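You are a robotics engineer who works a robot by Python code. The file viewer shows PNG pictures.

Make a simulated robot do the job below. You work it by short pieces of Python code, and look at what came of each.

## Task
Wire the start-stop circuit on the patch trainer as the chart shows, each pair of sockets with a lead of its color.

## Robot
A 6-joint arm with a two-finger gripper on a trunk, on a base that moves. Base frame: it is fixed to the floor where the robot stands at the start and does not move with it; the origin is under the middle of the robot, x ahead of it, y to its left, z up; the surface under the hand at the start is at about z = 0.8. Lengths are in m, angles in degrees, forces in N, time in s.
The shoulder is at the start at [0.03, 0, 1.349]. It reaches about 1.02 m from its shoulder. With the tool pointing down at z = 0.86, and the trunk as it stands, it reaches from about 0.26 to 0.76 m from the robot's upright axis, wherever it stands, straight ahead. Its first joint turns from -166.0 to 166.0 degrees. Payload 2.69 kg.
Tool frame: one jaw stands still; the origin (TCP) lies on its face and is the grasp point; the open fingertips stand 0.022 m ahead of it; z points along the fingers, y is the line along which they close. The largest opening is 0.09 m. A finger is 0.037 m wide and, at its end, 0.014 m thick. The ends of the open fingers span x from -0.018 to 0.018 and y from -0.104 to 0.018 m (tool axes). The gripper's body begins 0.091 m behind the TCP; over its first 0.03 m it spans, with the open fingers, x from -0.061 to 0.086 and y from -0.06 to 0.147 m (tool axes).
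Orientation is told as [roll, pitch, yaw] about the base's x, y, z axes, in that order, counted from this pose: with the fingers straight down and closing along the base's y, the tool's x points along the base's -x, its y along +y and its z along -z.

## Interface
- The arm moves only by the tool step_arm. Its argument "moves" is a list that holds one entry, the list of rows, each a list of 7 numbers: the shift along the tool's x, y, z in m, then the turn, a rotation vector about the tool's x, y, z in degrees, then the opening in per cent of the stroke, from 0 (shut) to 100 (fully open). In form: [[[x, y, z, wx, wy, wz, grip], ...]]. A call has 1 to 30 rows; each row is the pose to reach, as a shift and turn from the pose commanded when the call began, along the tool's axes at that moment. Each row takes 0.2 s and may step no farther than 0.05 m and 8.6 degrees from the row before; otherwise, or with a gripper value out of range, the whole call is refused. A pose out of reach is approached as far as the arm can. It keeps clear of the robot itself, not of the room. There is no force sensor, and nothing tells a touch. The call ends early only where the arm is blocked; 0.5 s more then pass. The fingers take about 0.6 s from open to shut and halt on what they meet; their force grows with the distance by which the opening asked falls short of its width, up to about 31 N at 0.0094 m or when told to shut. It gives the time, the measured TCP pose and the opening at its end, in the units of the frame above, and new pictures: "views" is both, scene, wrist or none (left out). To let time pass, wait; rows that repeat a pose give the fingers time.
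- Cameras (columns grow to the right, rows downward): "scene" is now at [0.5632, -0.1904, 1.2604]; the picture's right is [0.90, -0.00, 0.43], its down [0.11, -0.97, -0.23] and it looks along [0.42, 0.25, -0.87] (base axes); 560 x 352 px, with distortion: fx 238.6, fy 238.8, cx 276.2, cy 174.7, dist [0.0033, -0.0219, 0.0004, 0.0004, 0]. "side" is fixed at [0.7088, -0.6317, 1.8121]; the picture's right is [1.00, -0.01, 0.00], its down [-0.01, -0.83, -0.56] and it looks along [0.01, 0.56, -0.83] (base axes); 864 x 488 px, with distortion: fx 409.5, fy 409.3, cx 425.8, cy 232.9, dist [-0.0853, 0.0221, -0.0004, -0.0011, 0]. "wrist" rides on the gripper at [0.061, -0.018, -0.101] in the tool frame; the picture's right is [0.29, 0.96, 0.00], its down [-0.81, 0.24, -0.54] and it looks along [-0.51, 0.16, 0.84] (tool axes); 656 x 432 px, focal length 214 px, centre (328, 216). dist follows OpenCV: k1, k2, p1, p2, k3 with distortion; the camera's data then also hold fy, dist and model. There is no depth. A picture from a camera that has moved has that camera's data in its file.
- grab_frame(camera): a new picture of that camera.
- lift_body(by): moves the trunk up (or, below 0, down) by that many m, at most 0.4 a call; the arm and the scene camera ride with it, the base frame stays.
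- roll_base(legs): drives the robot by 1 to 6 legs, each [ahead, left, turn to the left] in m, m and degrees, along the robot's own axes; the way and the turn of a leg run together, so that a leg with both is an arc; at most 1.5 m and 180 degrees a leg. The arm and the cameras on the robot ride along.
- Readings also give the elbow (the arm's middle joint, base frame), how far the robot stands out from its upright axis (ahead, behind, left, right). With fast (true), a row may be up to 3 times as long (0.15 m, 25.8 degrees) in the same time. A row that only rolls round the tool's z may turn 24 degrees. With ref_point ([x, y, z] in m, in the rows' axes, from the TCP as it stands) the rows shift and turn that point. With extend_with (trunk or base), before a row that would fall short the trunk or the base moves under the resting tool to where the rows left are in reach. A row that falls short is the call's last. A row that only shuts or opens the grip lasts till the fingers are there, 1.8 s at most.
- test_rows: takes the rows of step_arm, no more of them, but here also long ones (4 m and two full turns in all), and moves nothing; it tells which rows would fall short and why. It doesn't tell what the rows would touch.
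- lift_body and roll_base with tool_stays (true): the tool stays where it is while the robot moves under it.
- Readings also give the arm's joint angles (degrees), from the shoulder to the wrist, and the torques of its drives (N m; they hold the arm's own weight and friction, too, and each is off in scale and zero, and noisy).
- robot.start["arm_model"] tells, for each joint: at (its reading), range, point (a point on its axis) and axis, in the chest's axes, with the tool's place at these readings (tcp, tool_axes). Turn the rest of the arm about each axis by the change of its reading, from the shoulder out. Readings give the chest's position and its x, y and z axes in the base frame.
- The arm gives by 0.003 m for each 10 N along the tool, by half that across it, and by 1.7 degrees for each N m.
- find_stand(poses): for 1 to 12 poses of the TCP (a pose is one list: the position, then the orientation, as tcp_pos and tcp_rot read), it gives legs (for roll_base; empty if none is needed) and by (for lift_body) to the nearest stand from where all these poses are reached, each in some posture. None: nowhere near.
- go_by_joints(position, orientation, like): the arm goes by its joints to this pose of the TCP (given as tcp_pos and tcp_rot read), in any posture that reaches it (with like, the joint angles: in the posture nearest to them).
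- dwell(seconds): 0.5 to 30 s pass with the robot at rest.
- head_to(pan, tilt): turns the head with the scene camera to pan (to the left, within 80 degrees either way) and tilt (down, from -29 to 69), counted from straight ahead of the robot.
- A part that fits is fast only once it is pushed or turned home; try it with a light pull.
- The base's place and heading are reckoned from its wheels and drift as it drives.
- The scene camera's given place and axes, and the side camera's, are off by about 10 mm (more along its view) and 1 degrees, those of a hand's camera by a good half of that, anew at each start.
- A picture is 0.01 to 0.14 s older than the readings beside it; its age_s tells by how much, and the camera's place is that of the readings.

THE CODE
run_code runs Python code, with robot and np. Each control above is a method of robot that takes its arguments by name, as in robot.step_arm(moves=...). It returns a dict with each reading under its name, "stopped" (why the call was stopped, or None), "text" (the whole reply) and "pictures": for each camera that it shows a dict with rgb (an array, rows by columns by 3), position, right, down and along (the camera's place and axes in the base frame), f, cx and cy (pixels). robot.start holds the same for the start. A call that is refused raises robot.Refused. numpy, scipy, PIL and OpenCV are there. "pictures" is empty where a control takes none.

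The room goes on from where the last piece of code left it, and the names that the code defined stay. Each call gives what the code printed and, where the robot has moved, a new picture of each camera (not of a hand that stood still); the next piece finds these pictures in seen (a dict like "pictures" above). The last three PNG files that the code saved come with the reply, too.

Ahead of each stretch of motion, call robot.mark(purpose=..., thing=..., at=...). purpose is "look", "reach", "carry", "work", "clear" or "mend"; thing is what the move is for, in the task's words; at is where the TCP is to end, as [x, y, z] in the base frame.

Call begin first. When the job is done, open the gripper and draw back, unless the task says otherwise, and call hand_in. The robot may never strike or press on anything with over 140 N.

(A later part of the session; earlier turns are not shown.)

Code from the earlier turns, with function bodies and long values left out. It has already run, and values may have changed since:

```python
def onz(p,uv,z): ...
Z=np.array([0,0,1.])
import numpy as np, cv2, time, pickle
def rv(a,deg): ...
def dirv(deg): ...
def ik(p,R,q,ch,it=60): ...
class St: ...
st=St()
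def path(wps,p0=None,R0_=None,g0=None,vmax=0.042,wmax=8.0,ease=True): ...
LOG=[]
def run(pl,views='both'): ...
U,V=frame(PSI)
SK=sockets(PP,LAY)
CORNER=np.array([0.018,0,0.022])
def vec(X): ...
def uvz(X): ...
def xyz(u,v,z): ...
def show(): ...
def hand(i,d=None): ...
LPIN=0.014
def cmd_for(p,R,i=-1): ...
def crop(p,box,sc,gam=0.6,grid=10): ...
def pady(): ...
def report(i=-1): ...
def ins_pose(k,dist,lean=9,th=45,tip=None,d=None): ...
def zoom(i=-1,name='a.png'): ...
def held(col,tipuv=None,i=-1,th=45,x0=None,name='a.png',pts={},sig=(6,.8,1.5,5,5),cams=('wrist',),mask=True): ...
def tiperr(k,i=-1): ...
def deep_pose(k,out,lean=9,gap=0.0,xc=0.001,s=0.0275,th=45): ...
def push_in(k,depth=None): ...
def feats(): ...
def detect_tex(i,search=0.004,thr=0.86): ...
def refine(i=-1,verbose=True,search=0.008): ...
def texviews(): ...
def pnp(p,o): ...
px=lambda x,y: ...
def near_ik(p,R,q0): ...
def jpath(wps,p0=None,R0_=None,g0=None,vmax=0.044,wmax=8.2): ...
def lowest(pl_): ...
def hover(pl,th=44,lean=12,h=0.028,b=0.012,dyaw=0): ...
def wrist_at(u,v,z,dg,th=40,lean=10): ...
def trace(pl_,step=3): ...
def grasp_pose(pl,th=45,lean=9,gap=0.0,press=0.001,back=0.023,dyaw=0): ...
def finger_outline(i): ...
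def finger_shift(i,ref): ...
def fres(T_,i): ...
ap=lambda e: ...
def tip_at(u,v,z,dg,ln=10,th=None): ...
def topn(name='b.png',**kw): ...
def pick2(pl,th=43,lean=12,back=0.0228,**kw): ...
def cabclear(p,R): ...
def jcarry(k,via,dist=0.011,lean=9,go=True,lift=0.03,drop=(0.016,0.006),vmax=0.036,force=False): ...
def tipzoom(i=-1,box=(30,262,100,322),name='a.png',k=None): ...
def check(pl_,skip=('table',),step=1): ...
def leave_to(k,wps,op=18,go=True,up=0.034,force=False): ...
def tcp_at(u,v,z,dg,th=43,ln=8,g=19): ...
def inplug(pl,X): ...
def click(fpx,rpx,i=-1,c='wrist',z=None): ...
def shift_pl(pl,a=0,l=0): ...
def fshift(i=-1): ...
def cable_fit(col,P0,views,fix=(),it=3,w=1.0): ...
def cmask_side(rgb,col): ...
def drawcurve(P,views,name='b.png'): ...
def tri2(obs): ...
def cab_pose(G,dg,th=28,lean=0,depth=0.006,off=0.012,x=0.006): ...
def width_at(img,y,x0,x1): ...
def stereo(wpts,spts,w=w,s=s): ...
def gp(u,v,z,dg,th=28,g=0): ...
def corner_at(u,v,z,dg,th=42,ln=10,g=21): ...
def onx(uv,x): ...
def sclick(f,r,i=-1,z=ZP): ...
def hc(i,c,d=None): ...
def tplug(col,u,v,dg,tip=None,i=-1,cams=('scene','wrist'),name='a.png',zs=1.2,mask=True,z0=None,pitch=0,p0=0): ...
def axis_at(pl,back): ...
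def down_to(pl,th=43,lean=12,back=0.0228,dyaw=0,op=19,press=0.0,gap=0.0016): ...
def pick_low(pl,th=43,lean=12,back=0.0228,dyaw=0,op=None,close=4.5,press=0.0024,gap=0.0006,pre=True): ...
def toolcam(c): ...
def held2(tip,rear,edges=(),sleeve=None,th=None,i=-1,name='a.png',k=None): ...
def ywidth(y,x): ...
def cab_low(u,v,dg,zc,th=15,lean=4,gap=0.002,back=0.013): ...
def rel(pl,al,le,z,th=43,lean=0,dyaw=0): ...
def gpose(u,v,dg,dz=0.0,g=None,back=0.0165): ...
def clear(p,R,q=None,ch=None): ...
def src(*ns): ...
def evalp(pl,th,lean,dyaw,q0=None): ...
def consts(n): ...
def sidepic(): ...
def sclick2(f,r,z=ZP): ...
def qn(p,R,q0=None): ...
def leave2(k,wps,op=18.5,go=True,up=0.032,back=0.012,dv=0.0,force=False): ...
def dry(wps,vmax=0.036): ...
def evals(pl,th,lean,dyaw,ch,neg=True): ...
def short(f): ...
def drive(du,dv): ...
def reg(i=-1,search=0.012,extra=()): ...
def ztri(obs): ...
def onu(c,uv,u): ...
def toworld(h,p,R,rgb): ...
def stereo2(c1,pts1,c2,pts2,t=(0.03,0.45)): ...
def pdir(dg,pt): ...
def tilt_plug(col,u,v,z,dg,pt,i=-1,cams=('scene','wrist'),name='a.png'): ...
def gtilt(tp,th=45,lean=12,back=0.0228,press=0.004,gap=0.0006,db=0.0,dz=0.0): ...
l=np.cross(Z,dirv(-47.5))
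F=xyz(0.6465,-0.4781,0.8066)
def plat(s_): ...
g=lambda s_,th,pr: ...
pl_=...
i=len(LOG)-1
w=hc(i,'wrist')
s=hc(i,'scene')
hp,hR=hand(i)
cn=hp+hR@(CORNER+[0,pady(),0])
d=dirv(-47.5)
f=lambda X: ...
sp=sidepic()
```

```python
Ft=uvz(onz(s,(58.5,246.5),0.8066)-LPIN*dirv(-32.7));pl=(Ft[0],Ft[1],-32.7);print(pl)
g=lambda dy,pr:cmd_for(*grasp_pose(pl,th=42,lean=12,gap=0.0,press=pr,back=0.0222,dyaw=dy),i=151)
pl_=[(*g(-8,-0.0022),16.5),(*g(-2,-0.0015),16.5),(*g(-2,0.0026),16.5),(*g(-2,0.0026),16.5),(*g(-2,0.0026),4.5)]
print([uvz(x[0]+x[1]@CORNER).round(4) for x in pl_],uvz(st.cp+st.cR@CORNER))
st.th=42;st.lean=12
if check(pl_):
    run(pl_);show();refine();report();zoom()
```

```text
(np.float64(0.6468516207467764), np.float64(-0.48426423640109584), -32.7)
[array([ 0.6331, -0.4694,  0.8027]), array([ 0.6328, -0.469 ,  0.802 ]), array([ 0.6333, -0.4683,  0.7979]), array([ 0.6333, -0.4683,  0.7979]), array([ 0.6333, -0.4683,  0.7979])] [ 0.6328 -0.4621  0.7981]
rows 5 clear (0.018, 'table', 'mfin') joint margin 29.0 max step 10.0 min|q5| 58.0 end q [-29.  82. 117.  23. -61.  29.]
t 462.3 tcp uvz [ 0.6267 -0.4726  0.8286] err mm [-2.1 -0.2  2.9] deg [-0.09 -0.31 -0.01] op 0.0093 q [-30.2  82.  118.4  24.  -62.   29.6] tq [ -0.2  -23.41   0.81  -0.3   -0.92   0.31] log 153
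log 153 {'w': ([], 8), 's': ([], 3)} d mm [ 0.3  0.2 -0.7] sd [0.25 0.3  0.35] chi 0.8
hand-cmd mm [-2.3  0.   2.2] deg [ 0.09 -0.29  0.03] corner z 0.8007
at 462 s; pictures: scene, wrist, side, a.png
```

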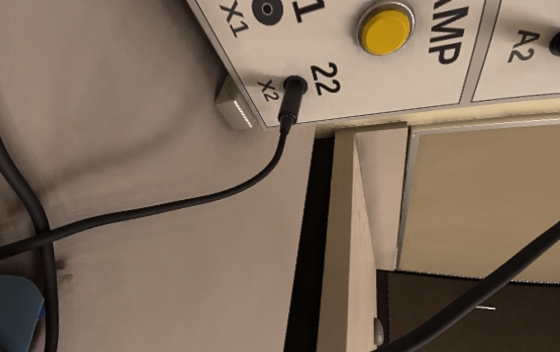

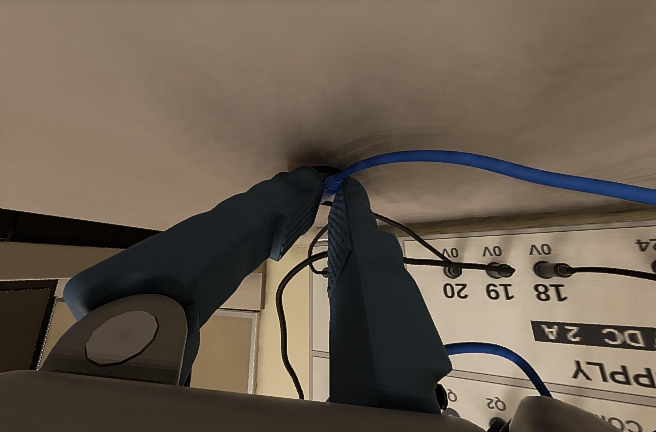

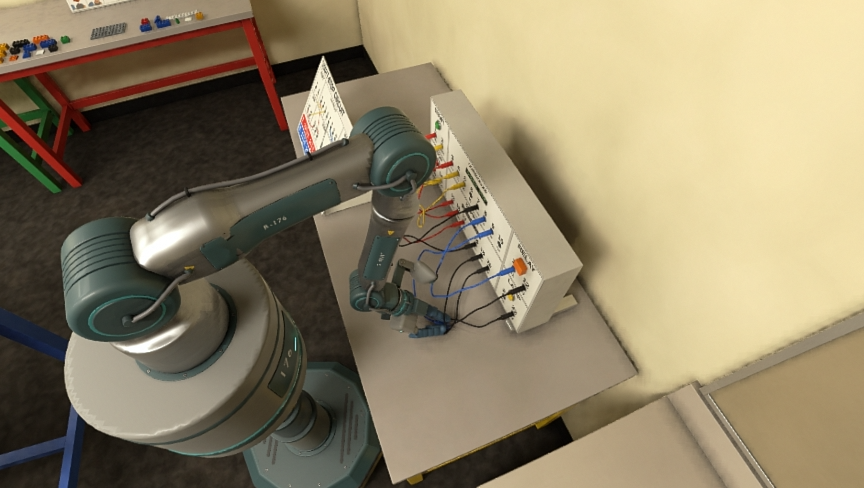

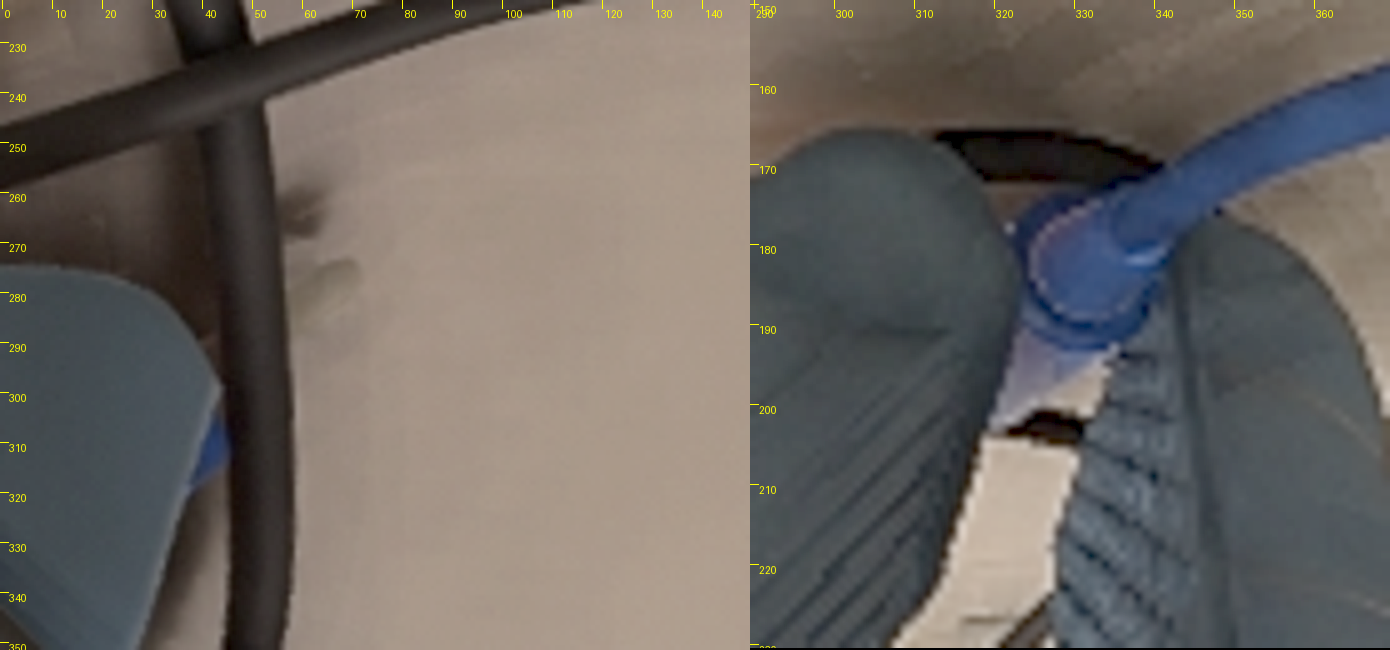

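```python
print(fshift())
x=held2((70.5-3.5,276.5-2),(331.5,183.3),th=42)
hp,hR=hand(len(LOG)-1);print(uvz(hp+hR@st.tip))
```

```text
scene shift (array([5.7085, 3.0183]), np.float64(1.7692997568417381))
[5.7085 3.0183]
held x [ 1.7  0.2  4.7 -4.9 -5.5] sd [3.8 0.2 2.4 8.4 8.8] res [ 0. -0. -0. -0.] room 0.0137 dir [ 0.777 -0.622 -0.1  ]
[ 0.657  -0.4984  0.8065]
at 462 s; pictures: a.png
```

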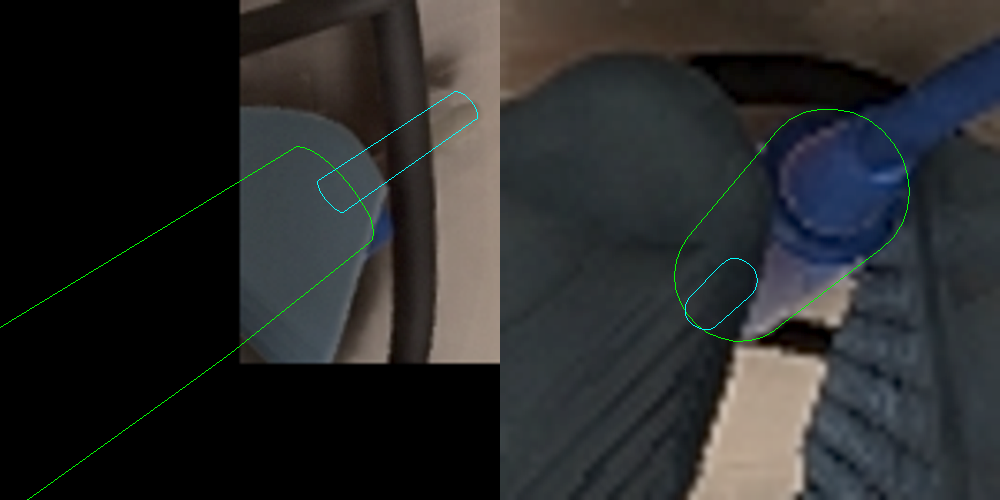

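```python
st.th=42
for ln in (4,9,14):
    p_,R_=deep_pose(21,0.0,ln);q_=near_ik(p_,R_,st.q);q_=ik(p_,R_,q_,st.ch)[0];print(ln,clear(p_,R_,q_,st.ch),q_.round(0))
d=dirv(-38)
def tip_pose(u,v,z,dg,ln):
    p_,R_=ins_pose(21,0,ln,st.th);R_=rv(Z,dg)@R_;return xyz(u,v,z)-R_@st.tip,R_,st.g
w0=(st.cp+0.008*Z-0.004*d,st.cR,st.g);w1=(st.cp+0.012*Z-0.017*d,st.cR,st.g)
pl_=[w0,w1]+path([tip_pose(0.648,-0.489,0.829,-35,11),tip_pose(0.68,-0.491,0.838,-24,10),tip_pose(0.715,-0.488,0.85,-10,9)],p0=w1[0],R0_=w1[1],g0=st.g,vmax=0.02,wmax=6)
ok=check(pl_)
for p_,R_,g_ in pl_:
    print('tip',uvz(p_+R_@st.tip).round(3),'low',uvz(p_+R_@CORNER).round(3),'wcam',uvz(p_+R_@np.array([.072,-.02,-.115])).round(3),'head',uvz(p_+R_@np.array([-.032,.078,-.108])).round(3))
```

```text
4 (0.003, 'plug22', 'mfin') [-16.  75. 106.  -8. -47.   6.]
9 (-0.001, 'plug22', 'mfin') [-14.  76. 106. -15. -47.  12.]
14 (-0.004, 'plug22', 'mfin') [-12.  76. 105. -21. -48.  19.]
rows 9 clear (0.026, 'table', 'mfin') joint margin 25.4 max step 7.2 min|q5| 61.0 end q [-16.  78. 119.  -7. -65.   9.]
tip [ 0.656 -0.496  0.812] low [ 0.63  -0.466  0.806] wcam [ 0.503 -0.419  0.866] head [ 0.617 -0.397  0.949]
tip [ 0.646 -0.488  0.816] low [ 0.62  -0.458  0.81 ] wcam [ 0.492 -0.411  0.87 ] head [ 0.607 -0.389  0.953]
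tip [ 0.646 -0.488  0.822] low [ 0.62  -0.459  0.814] wcam [ 0.489 -0.414  0.869] head [ 0.6   -0.386  0.955]
tip [ 0.65  -0.489  0.83 ] low [ 0.622 -0.462  0.82 ] wcam [ 0.486 -0.423  0.867] head [ 0.591 -0.385  0.956]
tip [ 0.666 -0.49   0.835] low [ 0.636 -0.466  0.824] wcam [ 0.498 -0.44   0.872] head [ 0.599 -0.391  0.96 ]
tip [ 0.684 -0.491  0.839] low [ 0.652 -0.47   0.829] wcam [ 0.511 -0.457  0.877] head [ 0.608 -0.398  0.964]
tip [ 0.699 -0.49   0.844] low [ 0.664 -0.472  0.834] wcam [ 0.524 -0.473  0.882] head [ 0.614 -0.404  0.969]
tip [ 0.71  -0.489  0.848] low [ 0.674 -0.474  0.837] wcam [ 0.534 -0.486  0.886] head [ 0.618 -0.409  0.972]
tip [ 0.715 -0.488  0.85 ] low [ 0.679 -0.475  0.839] wcam [ 0.539 -0.492  0.888] head [ 0.621 -0.412  0.974]
at 462 s; pictures: none, as the robot has not moved
```

```python
pl_=[w0,w1]+path([tip_pose(0.648,-0.489,0.829,-35,11),tip_pose(0.68,-0.491,0.838,-24,8),tip_pose(0.718,-0.488,0.85,-9,5)],p0=w1[0],R0_=w1[1],g0=st.g,vmax=0.02,wmax=6)
if check(pl_):
    robot.mark(purpose='mend',thing='blue lead 9-21, plug back to socket 21',at=[float(x) for x in ins_pose(21,0.011,4,st.th)[0]])
    run(pl_);show();refine();report();zoom()
    sp=sidepic();crop(sp,(365,205,535,345),8,0.8,10).save('b.png')
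```

```text
rows 9 clear (0.026, 'table', 'mfin') joint margin 25.3 max step 6.4 min|q5| 61.0 end q [-17.  78. 118.  -3. -64.   5.]
t 464.6 tcp uvz [ 0.6754 -0.4787  0.8683] err mm [-1.7 -0.5  1.3] deg [-0.13  0.01 -0.16] op 0.0093 q [-18.1  77.2 119.6  -2.3 -64.5   5.4] tq [  0.06 -28.96   0.38  -0.12  -2.33   0.41] log 154
log 154 {'w': ([], 6), 's': ([21], 11)} d mm [ 0.3 -0.3 -0.5] sd [0.15 0.17 0.25] chi 1.13
hand-cmd mm [-2.1 -0.5  1.2] deg [-0.09  0.11 -0.11] corner z 0.8403
at 465 s; pictures: scene, wrist, side, a.png, b.png
```

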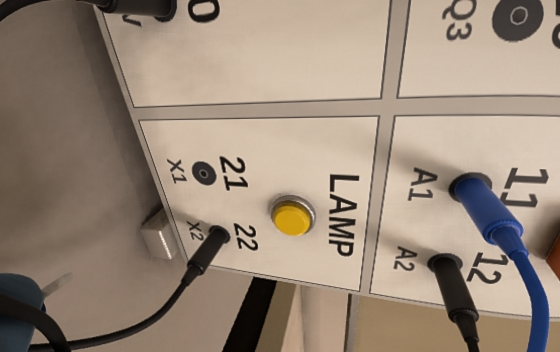

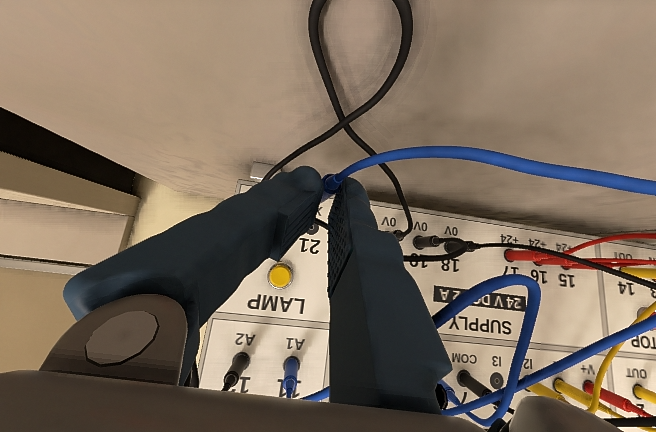

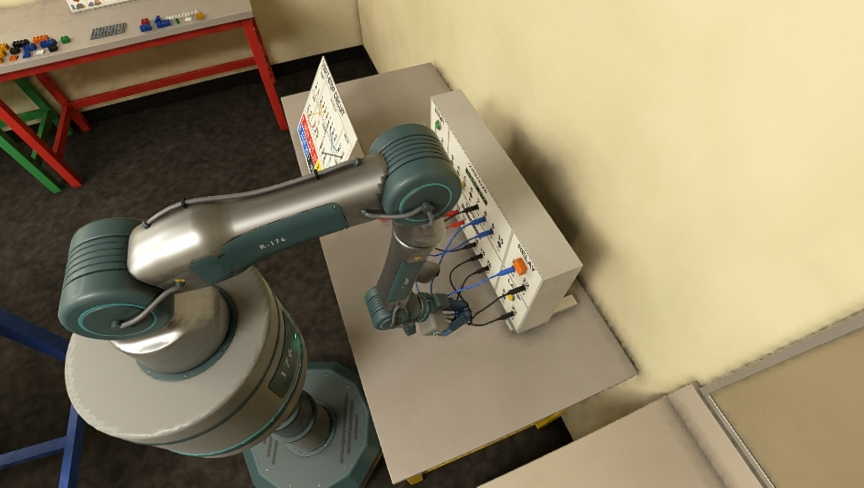

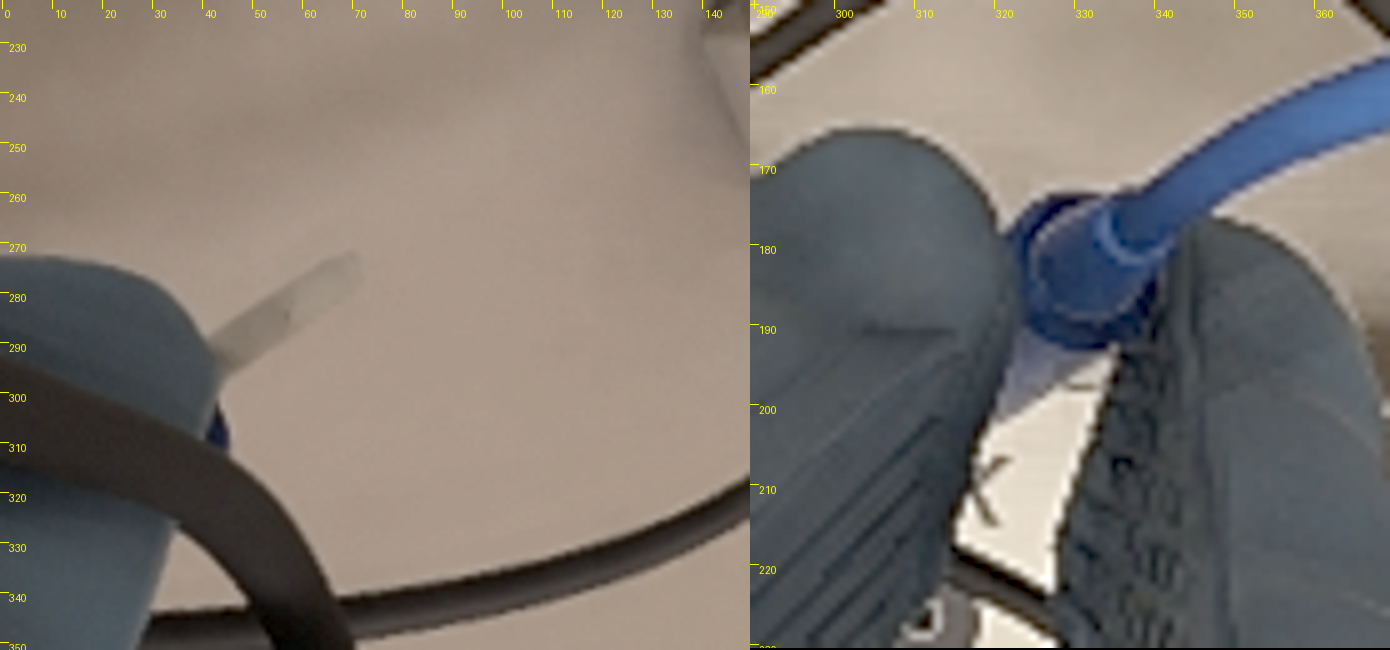

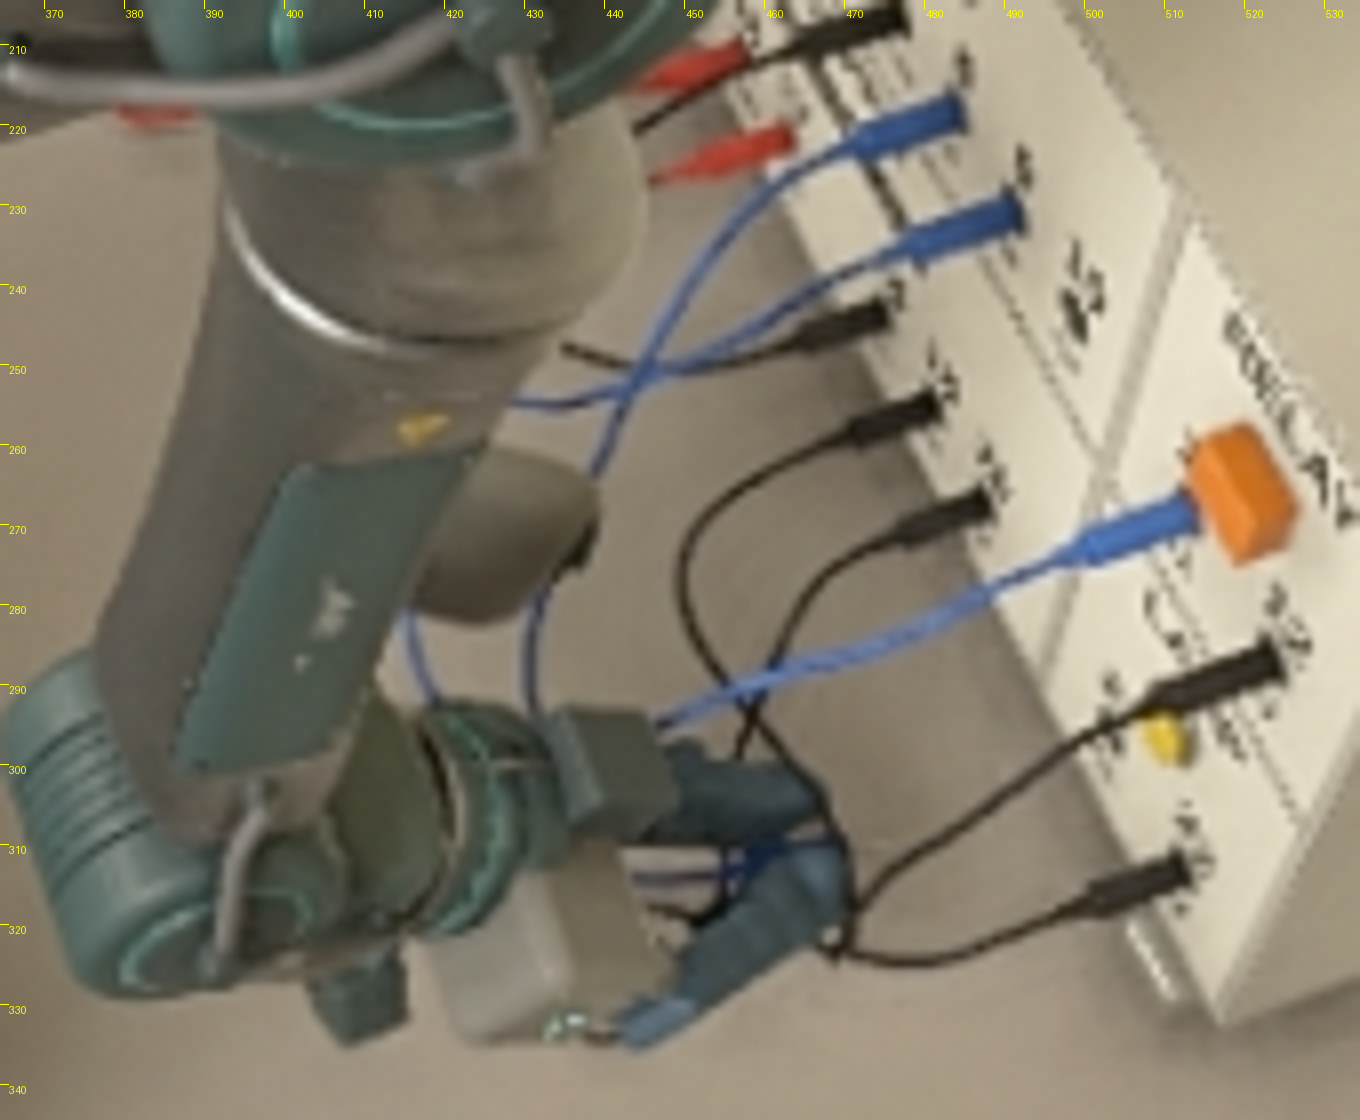

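```python
i=len(LOG)-1
print(fshift())
x=held('b',(70.5,275.3),th=42,x0=st.hx,mask=False)
w=hc(i,'wrist');s=hc(i,'scene');p,R=hand(i)
o=stereo2(s,[(0,303),(20,312),(40,320),(55,335),(62,350)],sp,[(452,286),(457,294),(463,301),(468,308),(470.5,315),(469.5,323)],t=(0.03,0.15))
o=stereo2(w,[(315,218),(321,220.5),(327,224)],s,[(-20,296),(0,303),(20,312),(40,320),(55,335),(62,350),(66,370)],t=(0.1,0.25))
crop(w,(180,150,560,432),4,0.7,20).save('b.png')
```

```text
Traceback (most recent call last):
  File "code336", line 2, in <module>
    print(fshift())
          ~~~~~~^^
  File "code103", line 3, in fshift
    s=finger_shift(i%len(LOG),REF);print('scene shift',s);return s[0]
ValueError: operands could not be broadcast together with shapes (0,) (2,)
at 465 s; pictures: none, as the robot has not moved
```

```python
print(LOG[i].get('ss'))
x=held('b',(70.5,275.3),th=42,x0=st.hx,mask=False)
w=hc(i,'wrist');s=hc(i,'scene');p,R=hand(i)
o=stereo2(s,[(0,303),(20,312),(40,320),(55,335),(62,350)],sp,[(452,286),(457,294),(463,301),(468,308),(470.5,315),(469.5,323)],t=(0.03,0.15))
o=stereo2(w,[(315,218),(321,220.5),(327,224)],s,[(-20,296),(0,303),(20,312),(40,320),(55,335),(62,350),(66,370)],t=(0.1,0.25))
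crop(w,(180,150,560,432),4,0.7,20).save('b.png')
```

```text
None
  edges {'wrist': 28} median px 0.08 sd [0.1 0.2 0.3 0.5 0.4]
held x [ 2.8 -0.1  4.6 -4.9 -6.9] tip [-0.0166 -0.0101  0.0423] world tip [ 0.7167 -0.49    0.8509] dir [ 0.9832 -0.1825 -0.0032]
[  0 303] [ 0.693 -0.469  0.87 ] miss 0.0 depth 0.055 [464. 302.] tool [-0.013  0.011  0.012]
[ 20 312] [ 0.696 -0.477  0.867] miss 0.0 depth 0.062 [466. 306.] tool [-0.013  0.003  0.016]
[ 40 320] [ 0.699 -0.489  0.86 ] miss 0.4 depth 0.072 [470. 310.] tool [-0.012 -0.009  0.023]
[ 55 335] [ 0.698 -0.491  0.868] miss 0.6 depth 0.07 [470. 310.] tool [-0.016 -0.011  0.017]
[ 62 350] [ 0.696 -0.494  0.872] miss 0.2 depth 0.068 [470. 311.] tool [-0.018 -0.013  0.013]
[315 218] [ 0.698 -0.487  0.868] miss 0.8 depth 0.146 [ 49. 329.] tool [-0.016 -0.007  0.017]
[321. 220.] [ 0.698 -0.483  0.87 ] miss 1.0 depth 0.146 [ 43. 321.] tool [-0.017 -0.003  0.016]
[327 224] [ 0.697 -0.478  0.872] miss 0.8 depth 0.145 [ 36. 317.] tool [-0.017  0.002  0.014]
at 465 s; pictures: a.png, b.png
```

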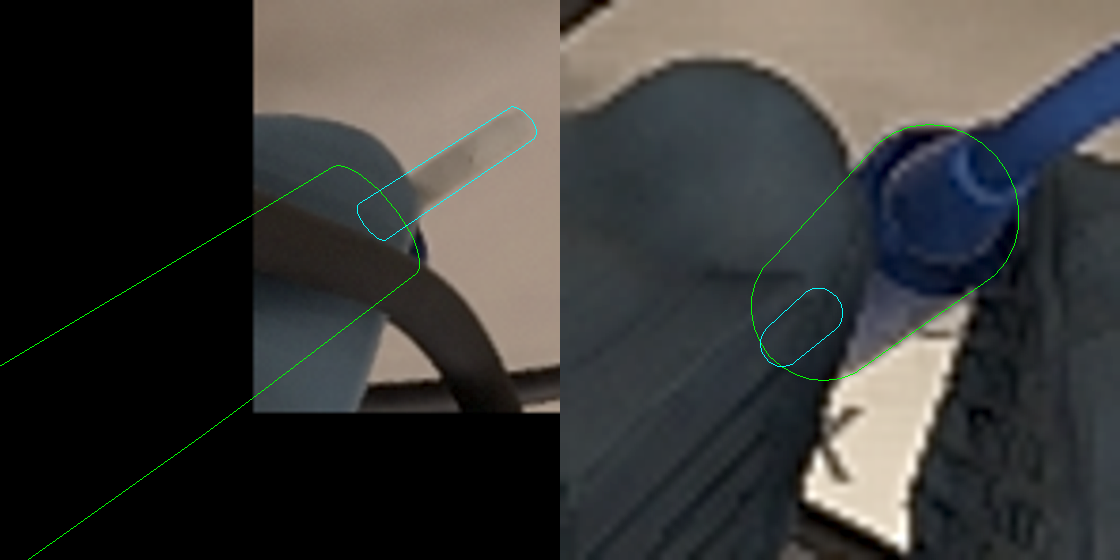

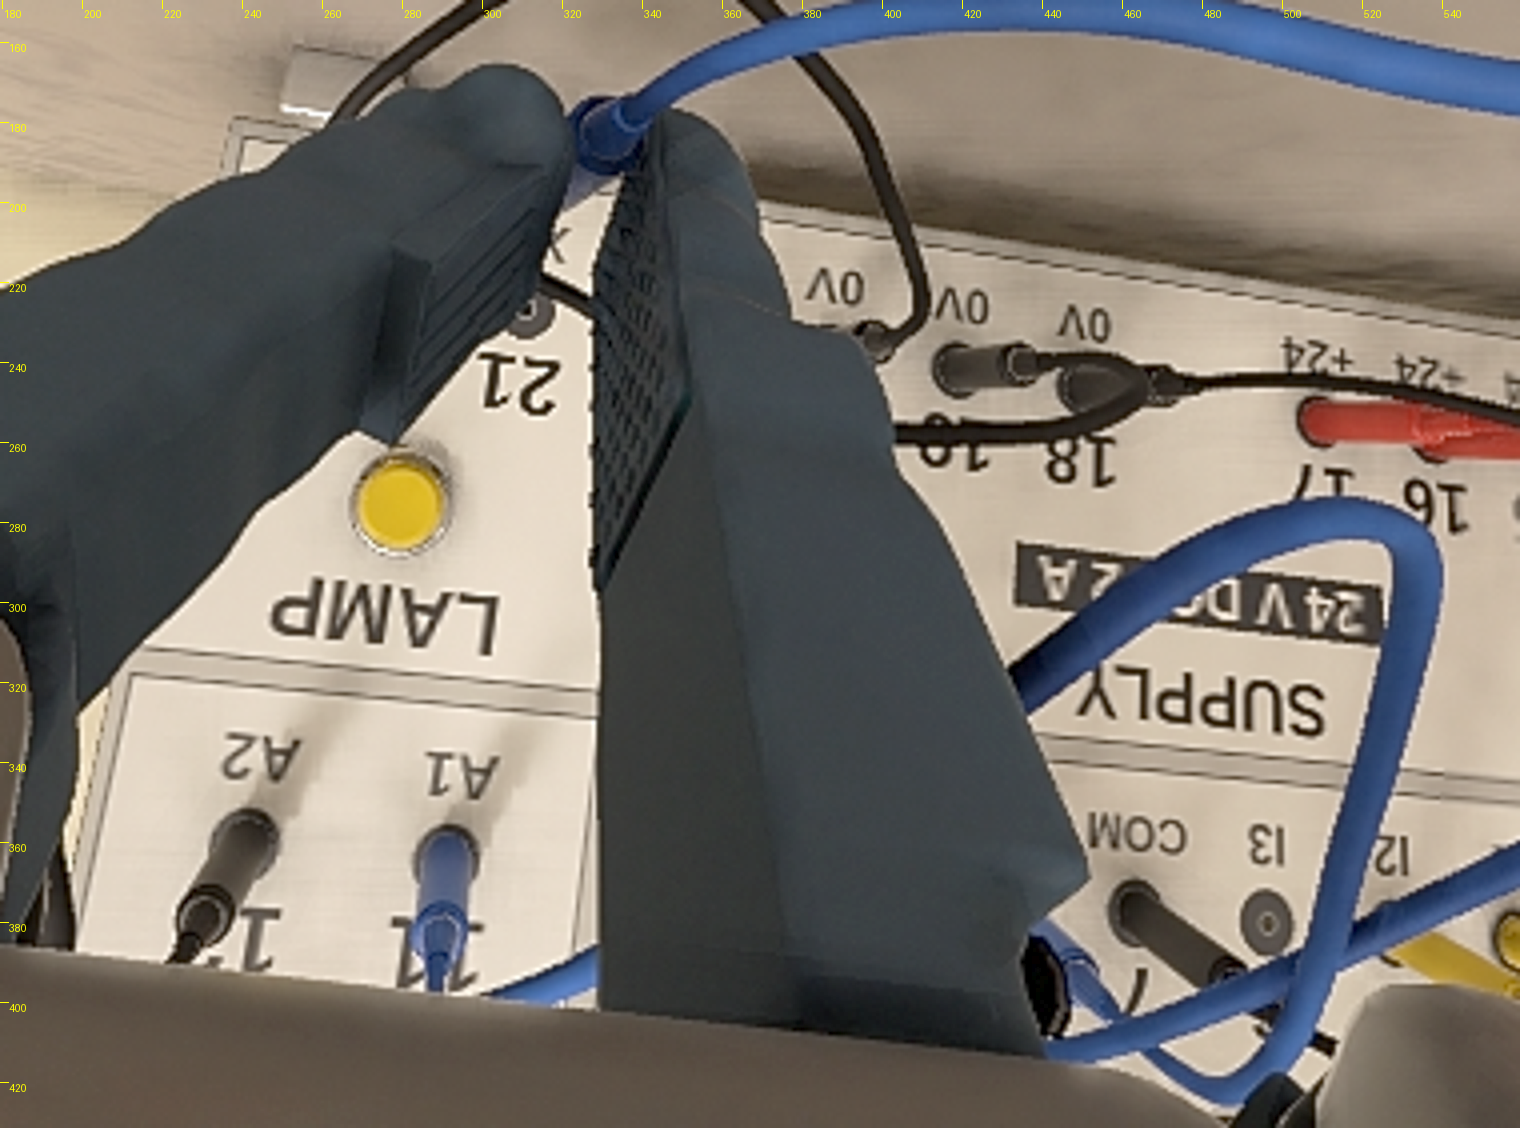

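```python
st.ilean=3
pi_,Ri=ins_pose(21,0.0115,3,st.th)
pl_=path([tip_pose(0.748,-0.487,0.852,-3,4),(*cmd_for(pi_-0.008*U-0.002*Z,Ri),st.g),(*cmd_for(pi_,Ri),st.g)],vmax=0.018,wmax=6)
if check(pl_):
    run(pl_);show();refine();report();zoom()
    sp=sidepic();crop(sp,(385,205,545,345),8,0.8,10).save('b.png')
```

```text
rows 6 clear (0.025, 'plug22', 'mfin') joint margin 29.3 max step 4.3 min|q5| 52.0 end q [-14.  75. 110. -15. -52.   2.]
t 466.1 tcp uvz [ 0.741  -0.4807  0.8821] err mm [-1.4  0.7  2.4] deg [ 0.29  0.01 -0.46] op 0.0093 q [-14.1  74.4 111.3 -14.3 -53.1   2.2] tq [ -0.13 -29.07  -2.49   0.23  -2.17   0.49] log 155
log 155 {'w': ([], 9), 's': ([21], 7)} d mm [-1.1 -1.1 -0.8] sd [0.12 0.1  0.16] chi 1.19
hand-cmd mm [-2.6 -1.   1.4] deg [ 0.34  0.14 -0.41] corner z 0.8531
at 466 s; pictures: scene, wrist, side, a.png, b.png
```

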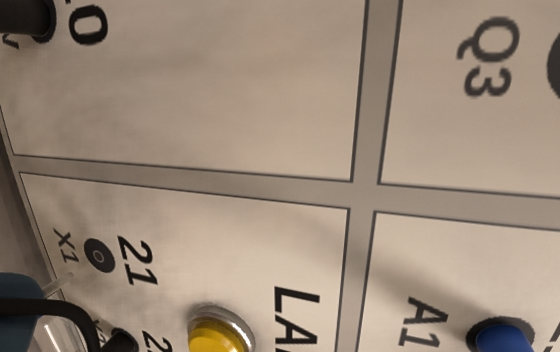

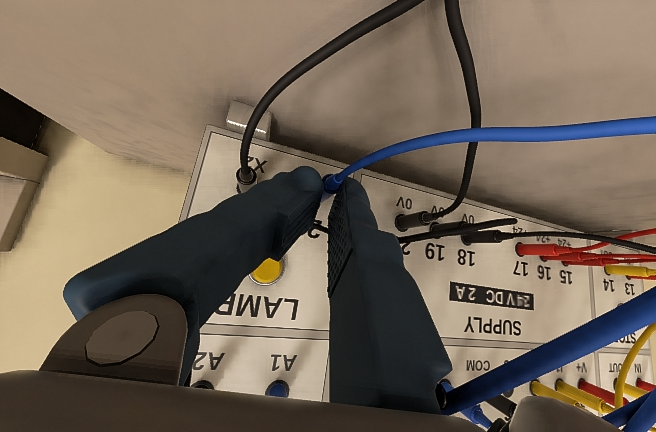

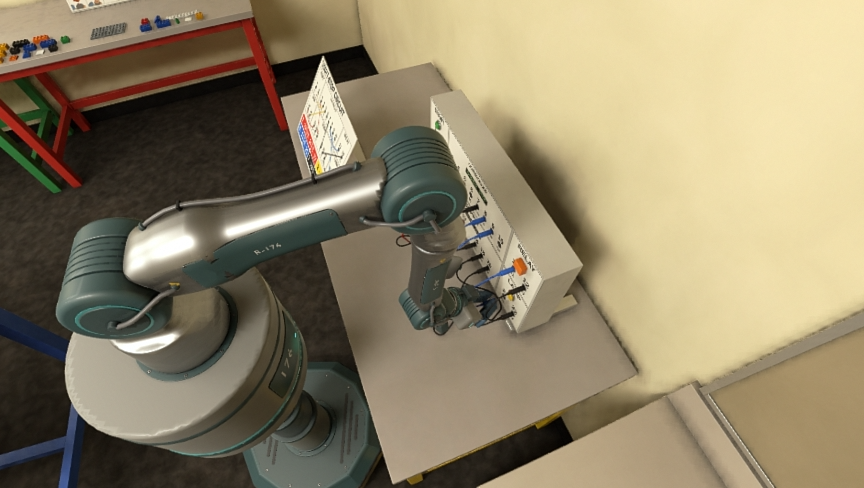

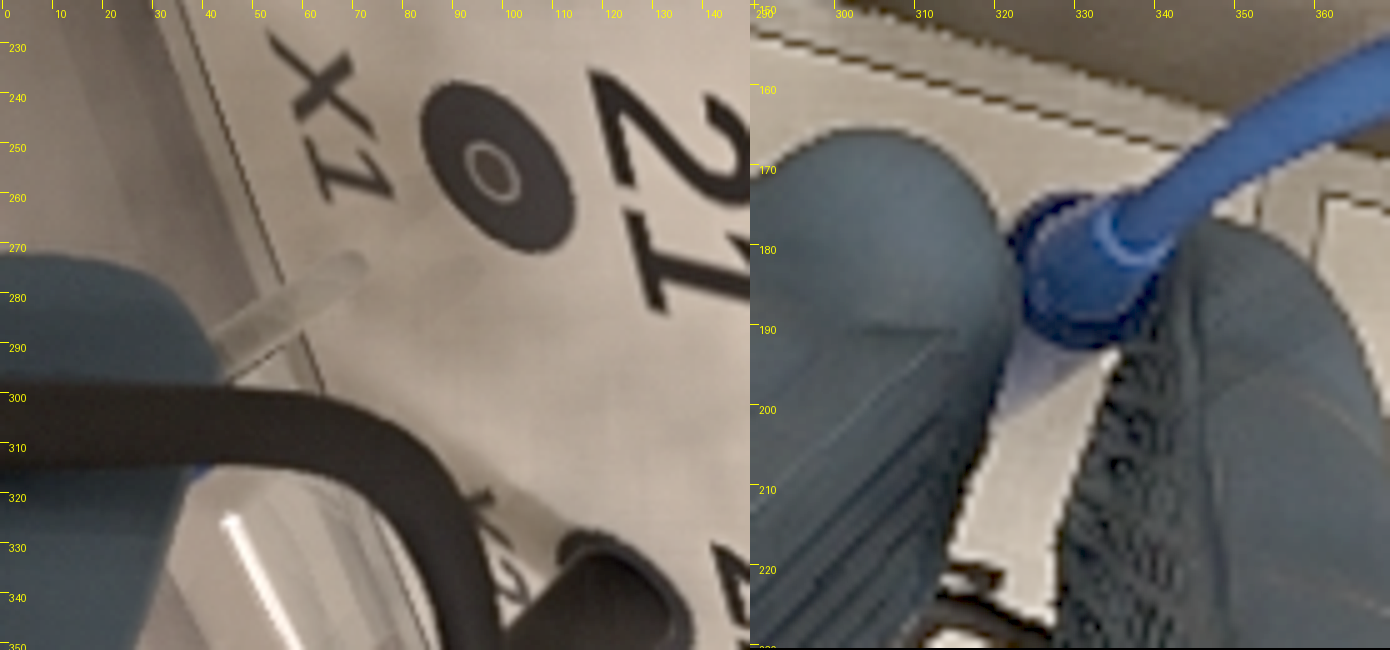

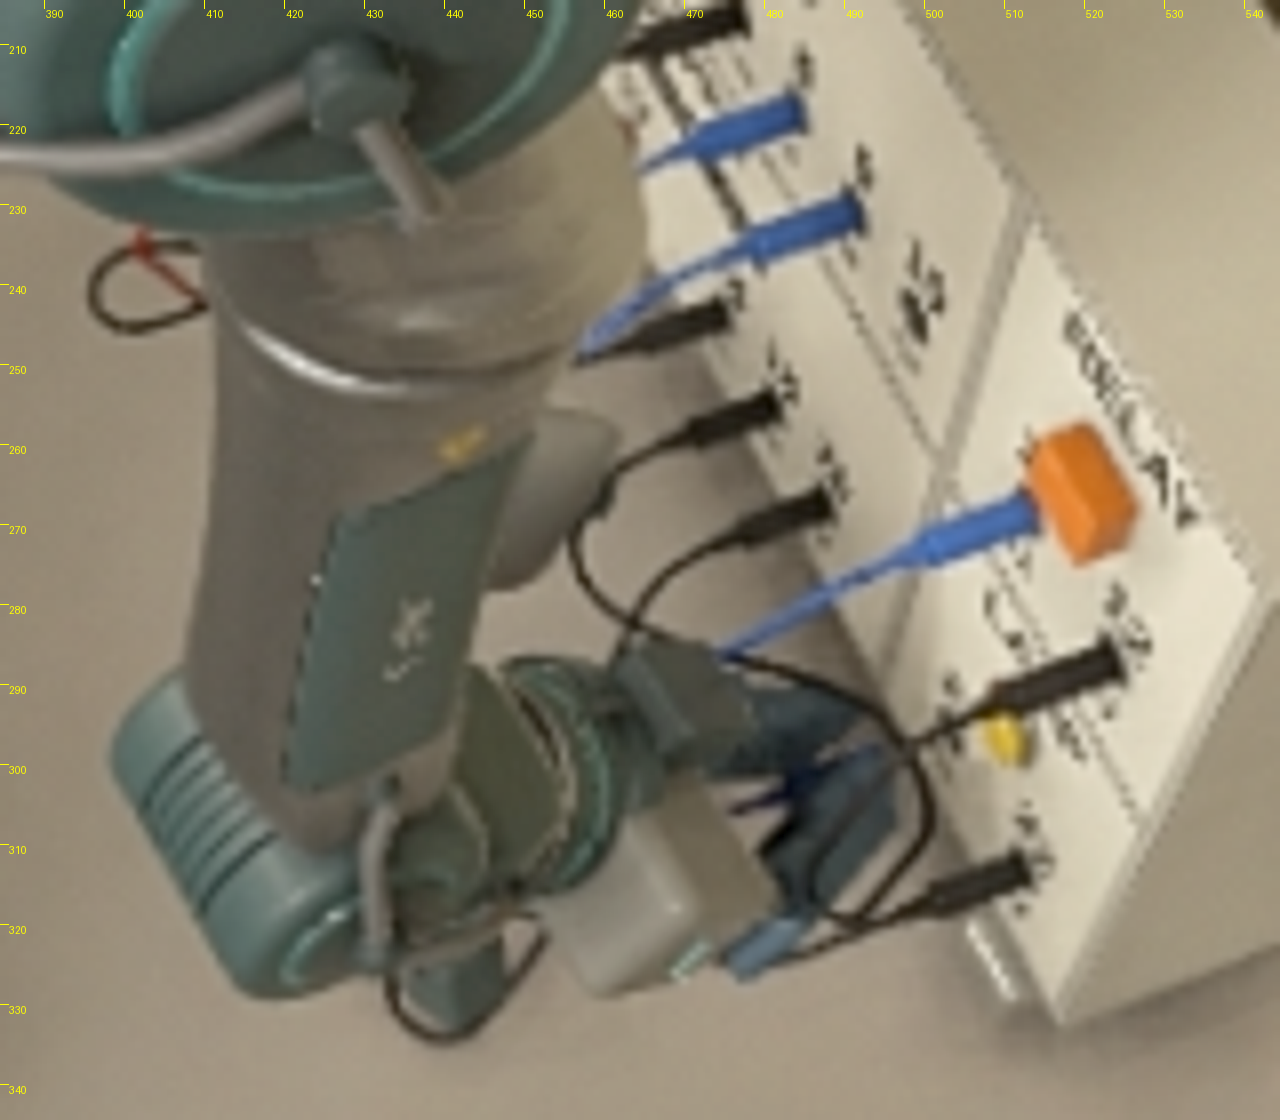

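```python
i=len(LOG)-1
w=hc(i,'wrist');w0_=hc(i-1,'wrist');p,R=hand(i)
print('cam',uvz(w['position']).round(3))
print('crossing before',[uvz(onz(w0_,(345,123),z)).round(3) for z in (0.815,0.825)])
print('top now',[uvz(onz(w,(437,-8),z)).round(3) for z in (0.815,0.825,0.84)])
print('loop bottom side',uvz(onz(sp,(440,334),0.803)).round(3),' loop before (wrist 154)',[uvz(onz(w0_,uv,0.806)).round(3) for uv in [(314,20),(405,20),(320,0)]])
crop(sp,(415,300,475,345),20,0.6,10).save('b.png')
x=held('b',(71.2,275),th=42,x0=st.hx,pts={21:SK[21]},mask=False)
tiperr(21)
```

```text
cam [ 0.623 -0.518  0.906]
crossing before [array([ 0.666, -0.479,  0.815]), array([ 0.652, -0.481,  0.825])]
top now [array([ 0.669, -0.479,  0.815]), array([ 0.664, -0.483,  0.825]), array([ 0.657, -0.49 ,  0.84 ])]
loop bottom side [ 0.617 -0.5    0.803]  loop before (wrist 154) [array([ 0.621, -0.501,  0.806]), array([ 0.614, -0.469,  0.806]), array([ 0.614, -0.499,  0.806])]
  edges {'wrist': 27} median px 0.15 sd [0.1 0.2 0.3 0.5 0.4]
held x [ 3.1 -0.1  4.5 -4.9 -7.3] tip [-0.0167 -0.0103  0.0427] world tip [ 0.7833 -0.4868  0.8638] dir [ 0.9999 -0.0119 -0.0013]
tip - 21 [-11.7  -0.8  -0.1]
tip - socket mm [-11.7  -0.8  -0.1] dir [ 1.    -0.012 -0.001]
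at 466 s; pictures: b.png, a.png
```

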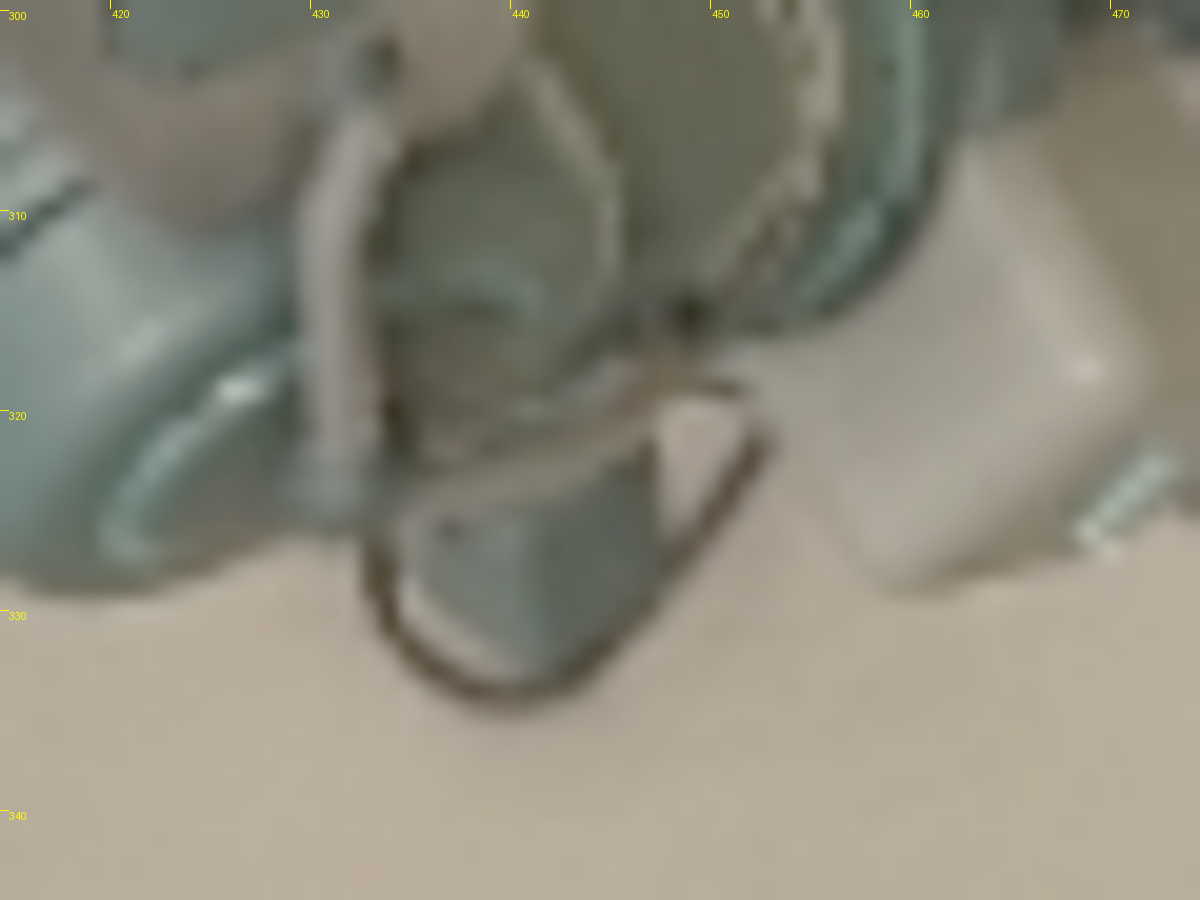

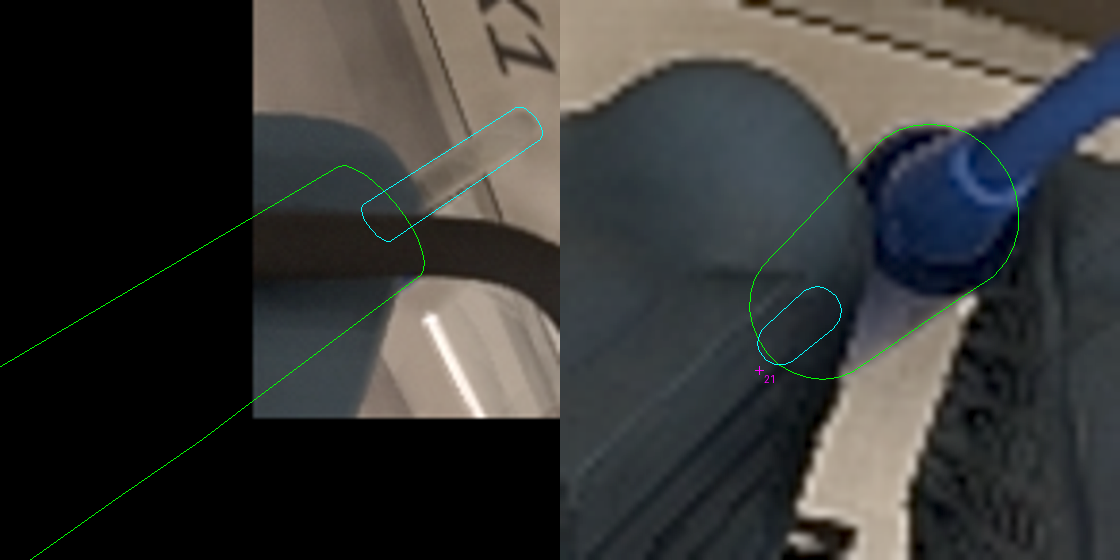

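```python
robot.mark(purpose='work',thing='blue plug into socket 21',at=[float(x) for x in st.cp+0.021*U])
push_in(21,0.0085)
sp=sidepic();crop(sp,(385,205,545,345),8,0.8,10).save('b.png')
```

```text
tip - socket mm [-11.7  -0.8  -0.1] dir [ 1.    -0.012 -0.001]
t 467.4 tcp uvz [ 0.7592 -0.4816  0.8786] err mm [-4.8 -0.6 -1. ] deg [ 0.18  0.24 -0.23] op 0.0093 q [-14.2  74.5 108.  -15.2 -49.8   2.5] tq [ -1.55 -33.34  -5.36   0.31  -3.29   0.43] log 156
log 156 {'w': ([], 11), 's': ([], 1)} d mm [-0.  -0.4  0.6] sd [0.22 0.19 0.18] chi 0.96
hand-cmd mm [-5.  -1.2  0.1] deg [ 0.25  0.23 -0.21] corner z 0.8517
tip - socket mm [ 7.6 -0.1 -1.4] dir [ 1.     0.004 -0.002]
room mm 15.4
at 467 s; pictures: scene, wrist, side, a.png, b.png
```

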